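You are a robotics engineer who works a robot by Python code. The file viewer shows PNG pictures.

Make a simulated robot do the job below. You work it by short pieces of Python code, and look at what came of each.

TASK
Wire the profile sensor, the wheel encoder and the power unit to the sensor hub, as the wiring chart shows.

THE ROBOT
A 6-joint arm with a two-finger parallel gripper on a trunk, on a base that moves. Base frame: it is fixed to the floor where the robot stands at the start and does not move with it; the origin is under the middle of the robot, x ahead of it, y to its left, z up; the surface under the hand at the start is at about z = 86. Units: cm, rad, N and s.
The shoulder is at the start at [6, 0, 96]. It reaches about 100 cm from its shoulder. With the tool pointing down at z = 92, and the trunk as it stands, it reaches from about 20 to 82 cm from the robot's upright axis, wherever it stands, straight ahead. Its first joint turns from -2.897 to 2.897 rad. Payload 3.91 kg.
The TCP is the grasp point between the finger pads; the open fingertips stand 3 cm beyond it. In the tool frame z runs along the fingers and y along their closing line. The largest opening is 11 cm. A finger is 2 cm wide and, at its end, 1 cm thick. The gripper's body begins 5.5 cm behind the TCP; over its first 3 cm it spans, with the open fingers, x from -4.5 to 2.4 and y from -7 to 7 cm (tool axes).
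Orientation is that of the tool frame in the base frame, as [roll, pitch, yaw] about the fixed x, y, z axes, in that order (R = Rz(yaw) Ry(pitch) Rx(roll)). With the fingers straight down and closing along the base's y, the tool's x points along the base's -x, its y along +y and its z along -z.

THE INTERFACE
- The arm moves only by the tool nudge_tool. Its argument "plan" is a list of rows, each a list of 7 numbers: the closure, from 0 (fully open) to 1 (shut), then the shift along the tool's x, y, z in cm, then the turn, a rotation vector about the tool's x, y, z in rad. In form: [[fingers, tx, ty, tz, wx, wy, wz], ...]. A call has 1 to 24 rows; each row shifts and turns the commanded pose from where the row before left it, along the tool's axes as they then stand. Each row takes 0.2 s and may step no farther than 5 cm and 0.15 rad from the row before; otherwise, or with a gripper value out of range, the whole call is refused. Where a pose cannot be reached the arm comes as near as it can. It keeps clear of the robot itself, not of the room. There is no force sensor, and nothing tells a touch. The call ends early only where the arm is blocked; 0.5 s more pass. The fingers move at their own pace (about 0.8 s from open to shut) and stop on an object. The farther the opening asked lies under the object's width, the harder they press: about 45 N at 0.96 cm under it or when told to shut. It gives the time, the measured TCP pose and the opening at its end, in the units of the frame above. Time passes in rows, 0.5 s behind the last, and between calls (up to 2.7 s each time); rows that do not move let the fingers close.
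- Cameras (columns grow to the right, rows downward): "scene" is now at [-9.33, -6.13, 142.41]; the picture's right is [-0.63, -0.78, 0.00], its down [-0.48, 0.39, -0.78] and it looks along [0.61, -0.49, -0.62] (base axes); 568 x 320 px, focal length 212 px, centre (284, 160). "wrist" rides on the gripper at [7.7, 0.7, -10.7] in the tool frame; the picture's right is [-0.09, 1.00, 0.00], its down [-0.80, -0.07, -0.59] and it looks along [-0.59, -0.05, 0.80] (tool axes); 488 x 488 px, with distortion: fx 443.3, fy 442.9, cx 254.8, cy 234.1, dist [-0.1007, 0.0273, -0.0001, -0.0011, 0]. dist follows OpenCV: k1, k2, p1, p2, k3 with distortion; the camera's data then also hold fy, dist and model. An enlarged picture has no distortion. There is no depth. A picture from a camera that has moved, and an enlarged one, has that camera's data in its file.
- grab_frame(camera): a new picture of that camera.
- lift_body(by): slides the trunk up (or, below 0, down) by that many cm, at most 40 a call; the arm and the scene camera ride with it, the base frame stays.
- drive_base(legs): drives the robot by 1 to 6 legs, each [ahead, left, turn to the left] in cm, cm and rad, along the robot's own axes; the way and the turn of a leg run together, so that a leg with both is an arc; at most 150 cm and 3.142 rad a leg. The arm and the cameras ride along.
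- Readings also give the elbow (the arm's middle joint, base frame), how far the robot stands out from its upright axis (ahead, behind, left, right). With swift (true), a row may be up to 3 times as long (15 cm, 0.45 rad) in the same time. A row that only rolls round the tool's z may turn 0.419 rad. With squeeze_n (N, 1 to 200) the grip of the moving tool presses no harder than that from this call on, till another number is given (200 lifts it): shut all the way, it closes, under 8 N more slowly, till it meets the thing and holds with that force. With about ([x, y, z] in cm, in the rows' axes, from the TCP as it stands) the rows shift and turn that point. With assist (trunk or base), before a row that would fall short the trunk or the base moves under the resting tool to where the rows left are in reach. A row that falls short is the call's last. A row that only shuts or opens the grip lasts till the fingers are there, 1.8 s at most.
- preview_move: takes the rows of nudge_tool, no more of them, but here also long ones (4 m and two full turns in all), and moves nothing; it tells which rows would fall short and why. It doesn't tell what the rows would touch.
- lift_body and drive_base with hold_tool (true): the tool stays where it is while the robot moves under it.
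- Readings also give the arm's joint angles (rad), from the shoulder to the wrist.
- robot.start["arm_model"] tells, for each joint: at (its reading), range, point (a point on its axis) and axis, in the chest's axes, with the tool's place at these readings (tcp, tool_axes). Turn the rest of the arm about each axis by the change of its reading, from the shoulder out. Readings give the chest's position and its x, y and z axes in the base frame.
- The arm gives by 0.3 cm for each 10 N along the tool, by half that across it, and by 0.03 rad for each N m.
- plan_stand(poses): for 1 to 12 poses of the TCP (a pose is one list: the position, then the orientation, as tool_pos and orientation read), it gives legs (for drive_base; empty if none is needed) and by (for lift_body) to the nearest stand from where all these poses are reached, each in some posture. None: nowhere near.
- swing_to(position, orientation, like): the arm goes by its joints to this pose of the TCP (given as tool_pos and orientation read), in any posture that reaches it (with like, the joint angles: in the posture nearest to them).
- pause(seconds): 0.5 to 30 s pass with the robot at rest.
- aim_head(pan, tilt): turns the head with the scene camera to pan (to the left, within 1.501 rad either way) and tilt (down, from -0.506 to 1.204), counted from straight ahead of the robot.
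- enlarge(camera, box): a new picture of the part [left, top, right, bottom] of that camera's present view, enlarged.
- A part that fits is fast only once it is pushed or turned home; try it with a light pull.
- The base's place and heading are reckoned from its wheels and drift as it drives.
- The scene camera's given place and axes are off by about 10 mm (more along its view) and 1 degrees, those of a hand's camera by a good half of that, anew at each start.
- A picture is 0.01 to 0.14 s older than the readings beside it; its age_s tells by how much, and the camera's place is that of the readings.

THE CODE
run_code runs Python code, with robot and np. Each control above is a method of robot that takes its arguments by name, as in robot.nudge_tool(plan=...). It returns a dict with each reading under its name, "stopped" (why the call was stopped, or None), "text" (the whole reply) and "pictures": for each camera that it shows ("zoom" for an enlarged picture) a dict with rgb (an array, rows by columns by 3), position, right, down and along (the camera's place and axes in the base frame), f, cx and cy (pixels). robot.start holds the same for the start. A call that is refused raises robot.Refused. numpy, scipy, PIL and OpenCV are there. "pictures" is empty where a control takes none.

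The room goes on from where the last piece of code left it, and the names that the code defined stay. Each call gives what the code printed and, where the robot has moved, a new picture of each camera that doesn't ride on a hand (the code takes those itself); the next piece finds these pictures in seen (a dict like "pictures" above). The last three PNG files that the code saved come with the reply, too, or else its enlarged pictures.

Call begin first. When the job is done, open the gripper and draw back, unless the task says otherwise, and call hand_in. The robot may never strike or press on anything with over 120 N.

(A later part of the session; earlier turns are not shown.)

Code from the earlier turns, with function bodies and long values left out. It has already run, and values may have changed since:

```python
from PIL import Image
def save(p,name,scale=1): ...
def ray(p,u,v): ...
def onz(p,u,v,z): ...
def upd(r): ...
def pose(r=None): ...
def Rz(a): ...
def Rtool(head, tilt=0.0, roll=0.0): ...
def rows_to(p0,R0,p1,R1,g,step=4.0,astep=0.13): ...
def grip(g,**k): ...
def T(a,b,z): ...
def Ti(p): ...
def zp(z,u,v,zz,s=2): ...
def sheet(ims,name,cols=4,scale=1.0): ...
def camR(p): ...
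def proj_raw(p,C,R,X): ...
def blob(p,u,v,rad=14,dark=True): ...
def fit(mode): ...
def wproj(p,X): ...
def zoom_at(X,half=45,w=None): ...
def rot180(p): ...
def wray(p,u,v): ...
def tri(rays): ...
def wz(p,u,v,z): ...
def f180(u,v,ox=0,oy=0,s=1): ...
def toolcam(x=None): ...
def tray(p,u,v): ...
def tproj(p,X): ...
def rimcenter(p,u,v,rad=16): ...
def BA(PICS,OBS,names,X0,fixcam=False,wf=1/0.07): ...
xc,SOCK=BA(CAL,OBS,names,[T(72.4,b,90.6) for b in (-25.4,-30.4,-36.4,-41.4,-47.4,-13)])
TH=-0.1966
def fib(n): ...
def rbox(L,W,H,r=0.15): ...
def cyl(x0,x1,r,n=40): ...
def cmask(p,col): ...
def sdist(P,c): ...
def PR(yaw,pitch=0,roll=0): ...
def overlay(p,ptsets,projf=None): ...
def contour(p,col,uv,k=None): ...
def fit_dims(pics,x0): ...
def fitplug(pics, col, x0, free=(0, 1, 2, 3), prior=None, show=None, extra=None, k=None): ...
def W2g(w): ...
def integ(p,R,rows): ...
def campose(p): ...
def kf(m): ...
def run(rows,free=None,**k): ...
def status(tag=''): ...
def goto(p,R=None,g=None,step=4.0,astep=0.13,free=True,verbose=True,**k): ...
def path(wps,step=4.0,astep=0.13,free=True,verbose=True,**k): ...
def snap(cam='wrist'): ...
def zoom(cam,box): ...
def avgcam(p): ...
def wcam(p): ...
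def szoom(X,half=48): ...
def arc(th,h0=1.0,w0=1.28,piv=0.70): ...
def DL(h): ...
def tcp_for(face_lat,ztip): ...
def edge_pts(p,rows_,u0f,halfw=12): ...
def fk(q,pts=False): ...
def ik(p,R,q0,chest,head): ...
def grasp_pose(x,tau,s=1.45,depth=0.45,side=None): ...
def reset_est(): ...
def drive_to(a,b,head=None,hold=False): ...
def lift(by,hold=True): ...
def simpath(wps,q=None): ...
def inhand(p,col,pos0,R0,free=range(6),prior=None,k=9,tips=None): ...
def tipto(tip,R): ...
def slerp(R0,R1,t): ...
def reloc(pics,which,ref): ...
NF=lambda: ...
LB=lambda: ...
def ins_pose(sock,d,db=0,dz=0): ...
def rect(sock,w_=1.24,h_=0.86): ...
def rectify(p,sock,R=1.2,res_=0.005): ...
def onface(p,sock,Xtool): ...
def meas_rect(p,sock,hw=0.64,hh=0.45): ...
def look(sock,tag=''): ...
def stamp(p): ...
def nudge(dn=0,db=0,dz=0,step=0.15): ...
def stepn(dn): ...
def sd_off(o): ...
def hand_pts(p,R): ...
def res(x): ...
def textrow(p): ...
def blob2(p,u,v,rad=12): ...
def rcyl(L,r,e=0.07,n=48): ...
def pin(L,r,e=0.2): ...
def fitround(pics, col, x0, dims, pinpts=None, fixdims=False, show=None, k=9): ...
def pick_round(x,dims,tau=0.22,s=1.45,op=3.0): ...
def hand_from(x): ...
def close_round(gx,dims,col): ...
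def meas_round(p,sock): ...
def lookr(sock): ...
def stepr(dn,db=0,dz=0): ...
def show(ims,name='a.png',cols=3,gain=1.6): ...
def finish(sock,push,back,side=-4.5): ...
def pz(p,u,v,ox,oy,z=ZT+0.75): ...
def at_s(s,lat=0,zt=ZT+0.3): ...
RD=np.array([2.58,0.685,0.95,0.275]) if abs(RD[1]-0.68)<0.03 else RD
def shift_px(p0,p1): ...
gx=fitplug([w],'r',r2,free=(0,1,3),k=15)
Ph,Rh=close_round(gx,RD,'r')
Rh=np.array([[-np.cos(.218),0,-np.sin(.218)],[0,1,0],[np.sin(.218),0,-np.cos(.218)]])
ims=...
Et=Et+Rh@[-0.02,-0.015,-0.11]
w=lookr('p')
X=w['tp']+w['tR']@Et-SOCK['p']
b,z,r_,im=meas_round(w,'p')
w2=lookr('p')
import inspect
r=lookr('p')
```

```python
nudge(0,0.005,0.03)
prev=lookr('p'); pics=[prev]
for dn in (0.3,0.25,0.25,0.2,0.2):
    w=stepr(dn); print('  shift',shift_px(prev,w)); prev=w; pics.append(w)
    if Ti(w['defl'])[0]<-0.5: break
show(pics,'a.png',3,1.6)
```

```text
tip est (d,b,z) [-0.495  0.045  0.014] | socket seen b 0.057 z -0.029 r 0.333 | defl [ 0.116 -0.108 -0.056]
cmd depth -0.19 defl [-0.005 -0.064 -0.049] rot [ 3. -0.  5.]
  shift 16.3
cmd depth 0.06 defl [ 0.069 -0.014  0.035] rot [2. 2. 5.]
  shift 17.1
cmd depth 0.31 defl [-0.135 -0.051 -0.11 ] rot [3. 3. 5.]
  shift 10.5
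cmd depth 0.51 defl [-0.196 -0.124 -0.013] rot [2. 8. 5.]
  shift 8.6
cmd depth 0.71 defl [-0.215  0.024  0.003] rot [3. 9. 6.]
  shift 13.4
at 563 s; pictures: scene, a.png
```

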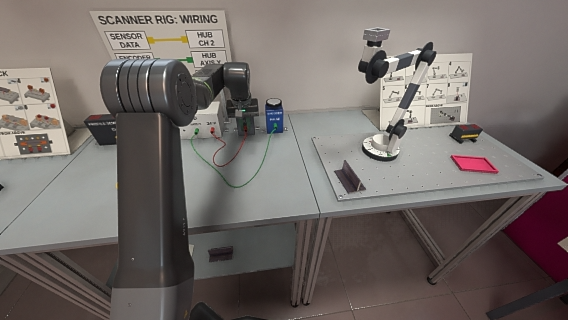

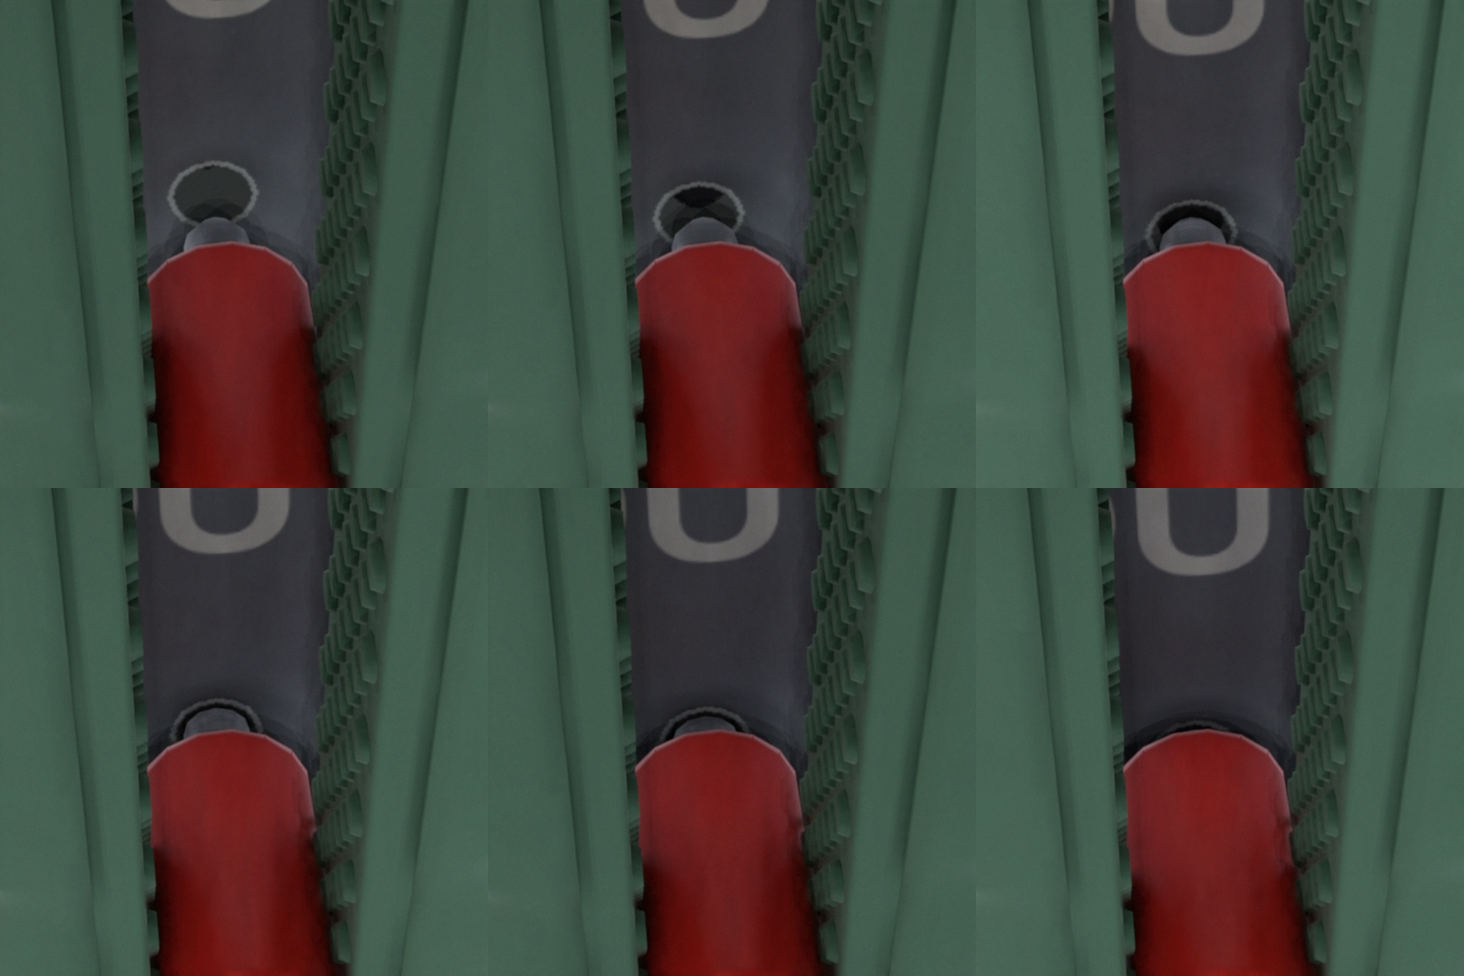

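```python
pics=[prev]
for dn in (0.2,0.2,0.2,0.2):
    w=stepr(dn); print('  shift',shift_px(prev,w)); prev=w; pics.append(w)
    if Ti(w['defl'])[0]<-0.5: break
show(pics,'a.png',3,1.6)
```

```text
cmd depth 0.91 defl [-0.254 -0.043  0.06 ] rot [ 5. 13.  5.]
  shift 6.9
cmd depth 1.11 defl [-0.278  0.037 -0.042] rot [ 3. 12.  5.]
  shift 21.7
cmd depth 1.31 defl [-0.315 -0.1   -0.024] rot [ 4. 11.  5.]
  shift 13.6
cmd depth 1.51 defl [-0.483 -0.095 -0.028] rot [ 5. 15.  6.]
  shift 0.9
at 565 s; pictures: scene, a.png
```

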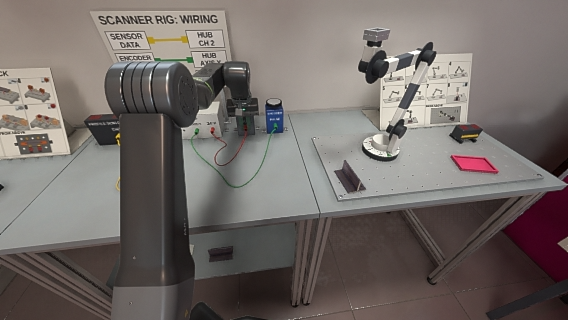

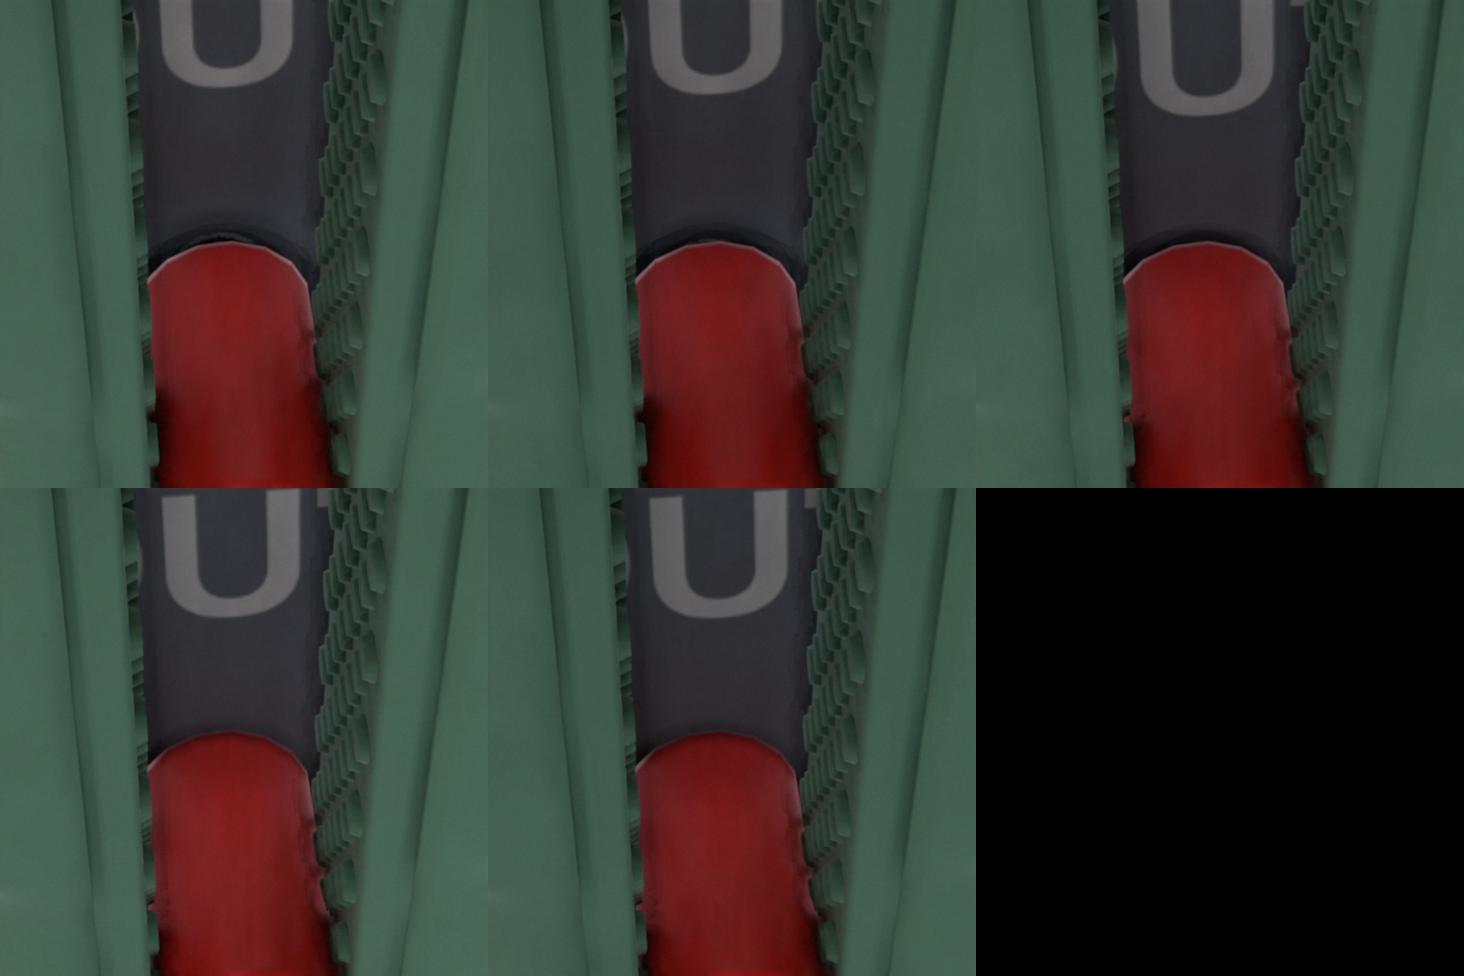

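```python
ref=prev; pics=[ref]
for dn in (0.1,-0.4,-0.22,-0.12):
    w=stepr(dn); s=shift_px(ref,w); print('  shift vs seated',s); pics.append(w)
    if s<-6: break
show(pics,'a.png',3,1.6)
```

```text
cmd depth 1.61 defl [-0.538 -0.049 -0.023] rot [ 5. 19.  5.]
  shift vs seated 0.6
cmd depth 1.21 defl [-0.213 -0.074 -0.048] rot [ 6. 14.  5.]
  shift vs seated 0.1
cmd depth 0.99 defl [ 0.03  -0.051 -0.03 ] rot [3. 3. 5.]
  shift vs seated -1.9
cmd depth 0.87 defl [ 0.131 -0.079 -0.039] rot [4. 0. 4.]
  shift vs seated -2.6
at 567 s; pictures: scene, a.png
```

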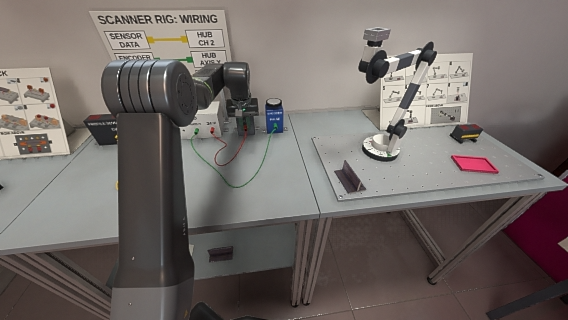

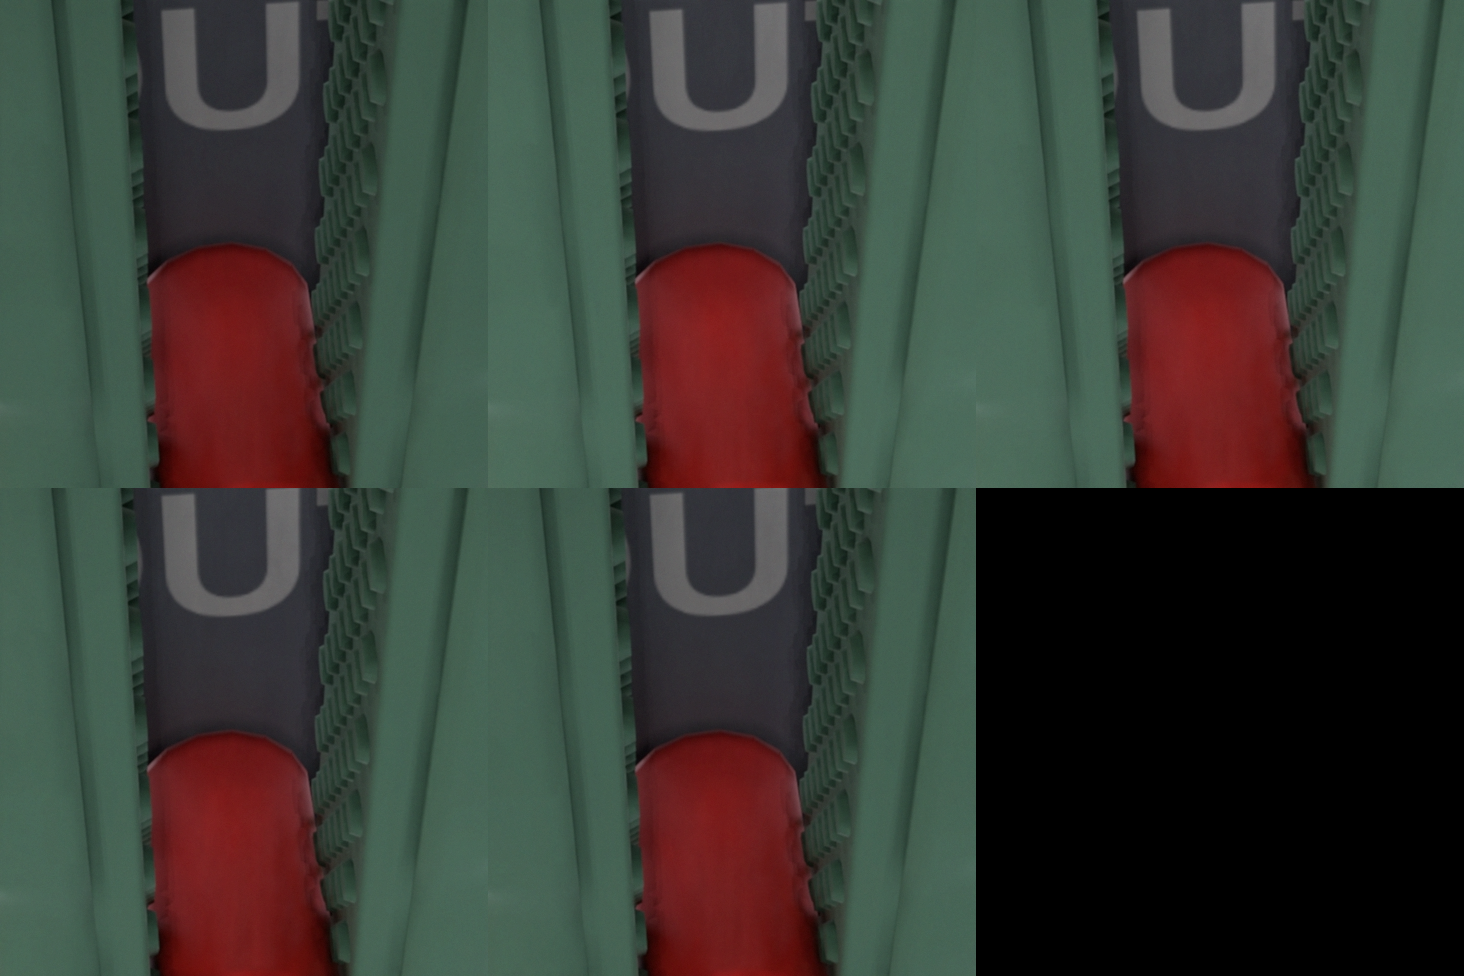

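```python
finish('p',0.6,0.42,side=-4.5)
```

```text
cmd depth 1.47 defl [-0.453 -0.062 -0.004] rot [ 5. 15.  4.]
cmd depth 1.05 defl [-0.052 -0.065 -0.085] rot [3. 8. 4.]
width 3.02
 est [ 68.084 -62.117  97.009] meas-est [ 0.05  -0.041  0.021] a [2. 1. 4.] w 3.02 q [0.99, 0.79, 0.0, 0.8, 0.04, 1.29, -0.13]
 est [ 63.562 -66.6    97.56 ] meas-est [0.021 0.007 0.02 ] a [ 4.  3. -1.] w 3.02 q [1.11, 0.77, 0.0, 0.8, 0.15, 1.44, -0.86]
width 11.03
at 574 s; pictures: scene, a.png
```

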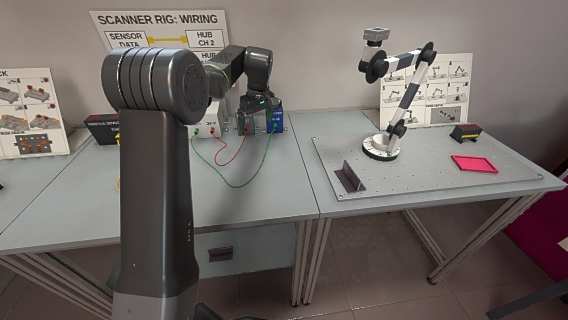

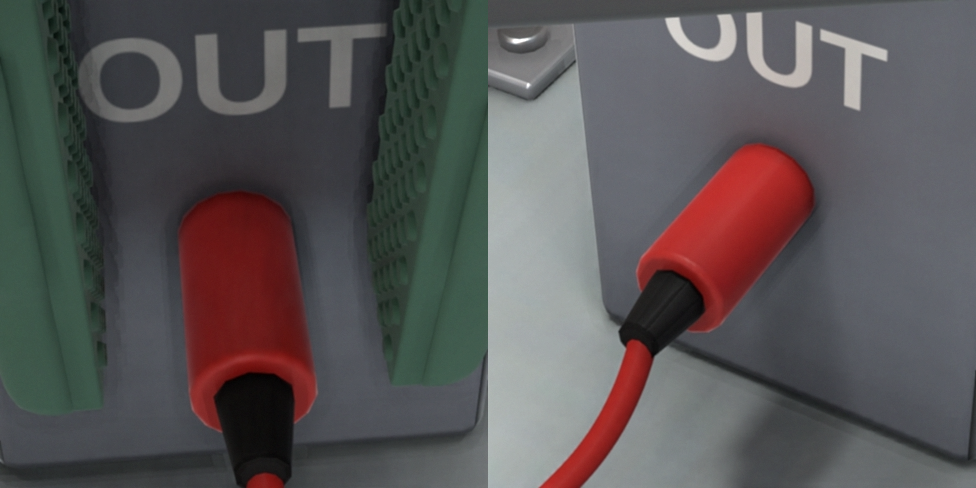

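```python
goto(T(58,-66,104),Rtool(TH+0.3,0.2),g=0.0)
goto(T(44,-72,108),Rtool(TH,0.1),g=0.0)
print(SOCK.keys())
```

```text
est [ 58.028 -66.032 104.028] meas-est [ 0.011 -0.013  0.012] a [2. 1. 2.] w 11.03 q [1.11, 0.59, 0.0, 0.93, 0.11, 1.45, -0.55]
 est [ 44.085 -71.954 108.008] meas-est [0.027 0.015 0.002] a [1. 1. 2.] w 11.03 q [1.26, 0.37, 0.0, 1.14, 0.04, 1.54, -0.4]
dict_keys(['c1', 'c2', 'ax', 'ay', 'v', 'd', 'p', 'e'])
at 577 s; pictures: scene
```

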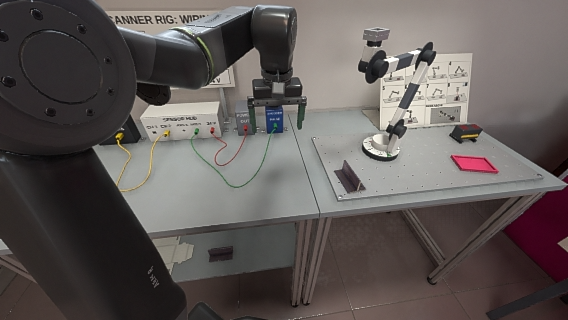

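```python
pics={}
for keys,b in ((('e','p'),-68),(('v','ay'),-46),(('c2',),-32),(('d',),-18)):
    goto(T(58,b,104),Rtool(TH,0.15),g=0.0)
    for k in keys:
        pics[k]=zoom_at(SOCK[k]-0.5*NF()+[0,0,0.8],70)
show([pics[k] for k in ('d','c2','ay','v','p','e')],'a.png',3,1.2)
```

```text
est [ 57.913 -67.91  103.78 ] meas-est [-0.028  0.029 -0.07 ] a [ 2. -3.  1.] w 11.03 q [1.12, 0.61, 0.0, 0.91, 0.04, 1.47, -0.25]
 est [ 57.944 -46.084 104.088] meas-est [-0.02  -0.03   0.032] a [-4.  1.  1.] w 11.03 q [0.71, 0.52, 0.0, 1.04, -0.03, 1.42, 0.15]
 est [ 58.049 -31.995 104.007] meas-est [0.019 0.002 0.003] a [-4.  1.  1.] w 11.03 q [0.47, 0.58, 0.0, 0.97, -0.06, 1.45, 0.4]
 est [ 57.96  -18.043 104.029] meas-est [-0.016 -0.017  0.011] a [-4.  1.  1.] w 11.03 q [0.26, 0.72, 0.0, 0.75, -0.09, 1.55, 0.6]
at 584 s; pictures: scene, a.png
```

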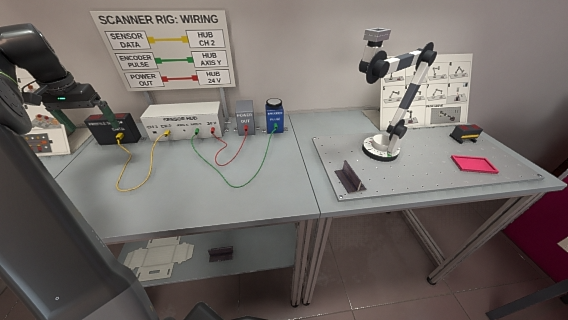

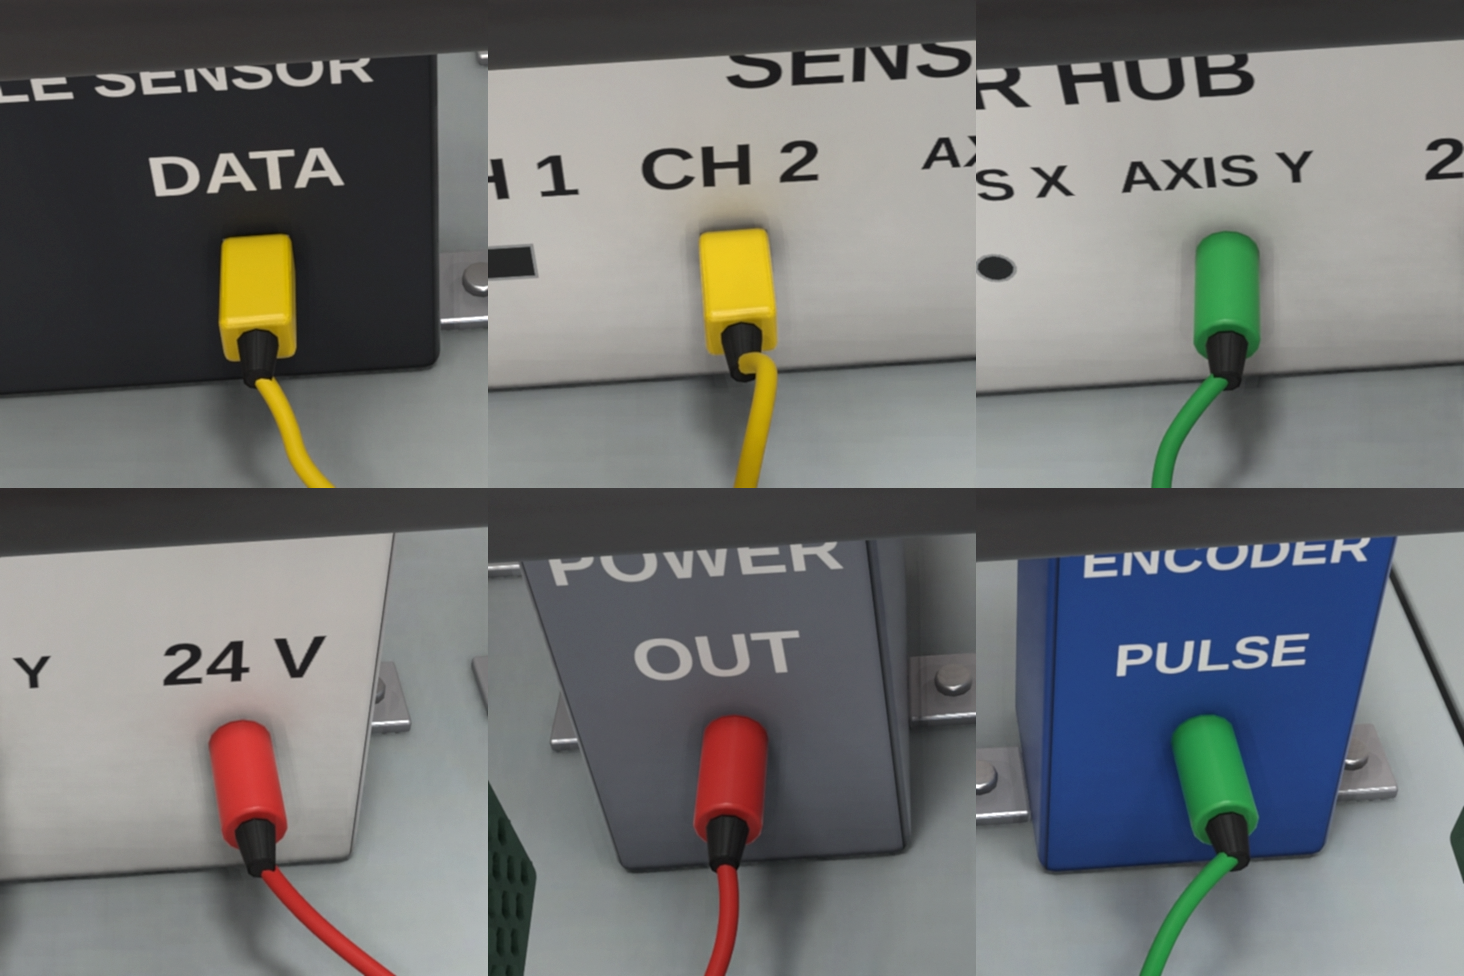

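```python
goto(T(44,-10,112),Rtool(TH+0.2,0.1),g=0.0)
robot.pause(seconds=3)
z=zoom('scene',[45,5,385,197])
Image.fromarray(np.array(z['rgb'])).resize((1420,800),Image.LANCZOS).save('a.png')
```

```text
est [ 44.08   -9.907 112.096] meas-est [0.029 0.033 0.034] a [-0. -2.  2.] w 11.03 q [0.01, 0.56, 0.0, 0.78, -0.06, 1.72, 0.64]
at 588 s; pictures: scene, a.png
```

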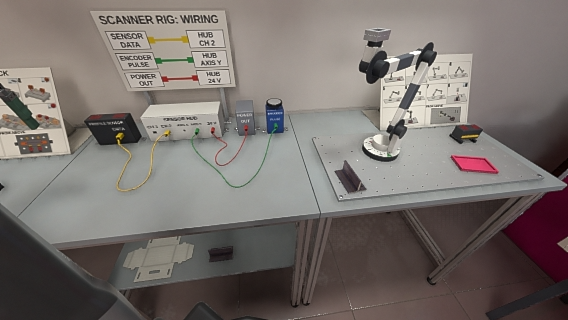

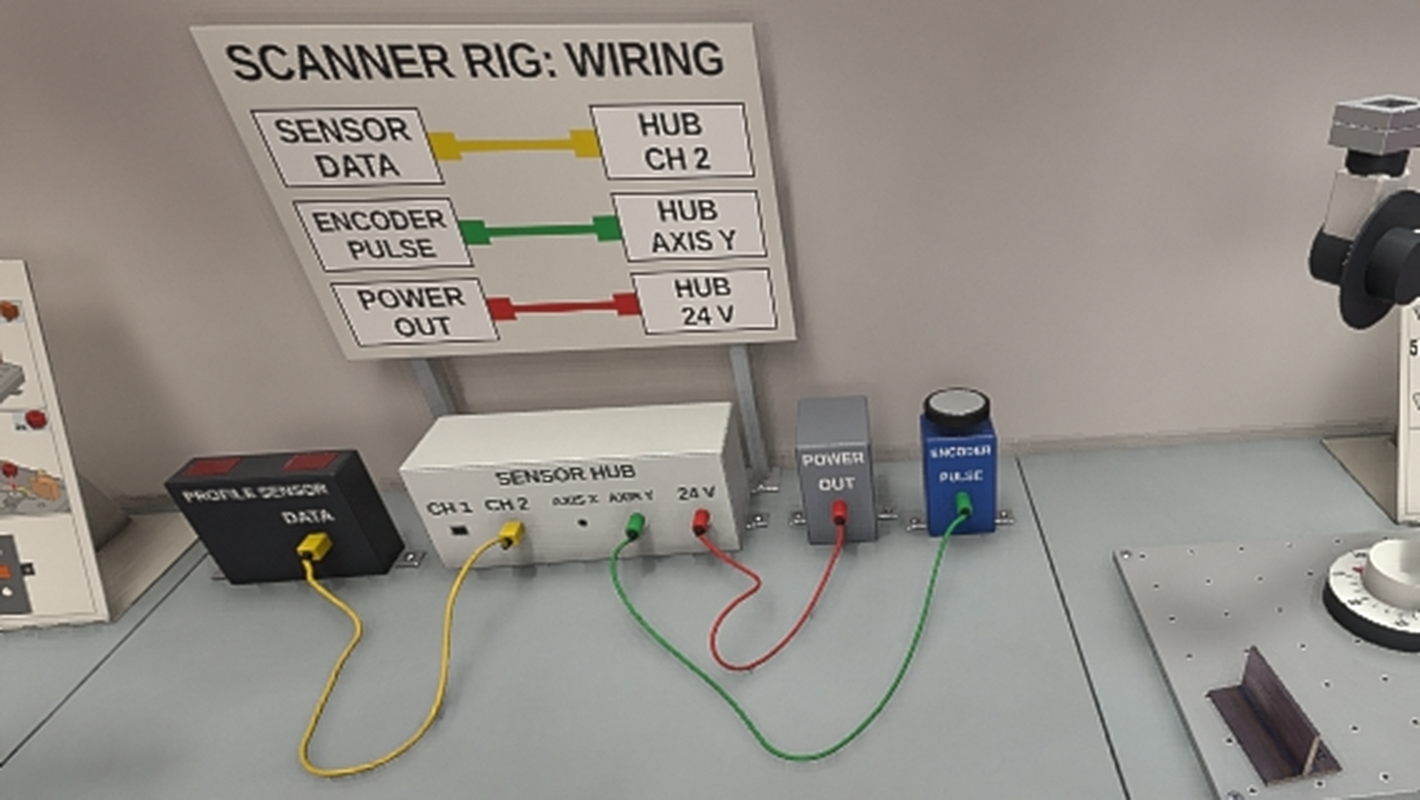

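Request:
hand_in()

```text
Handed in.
```

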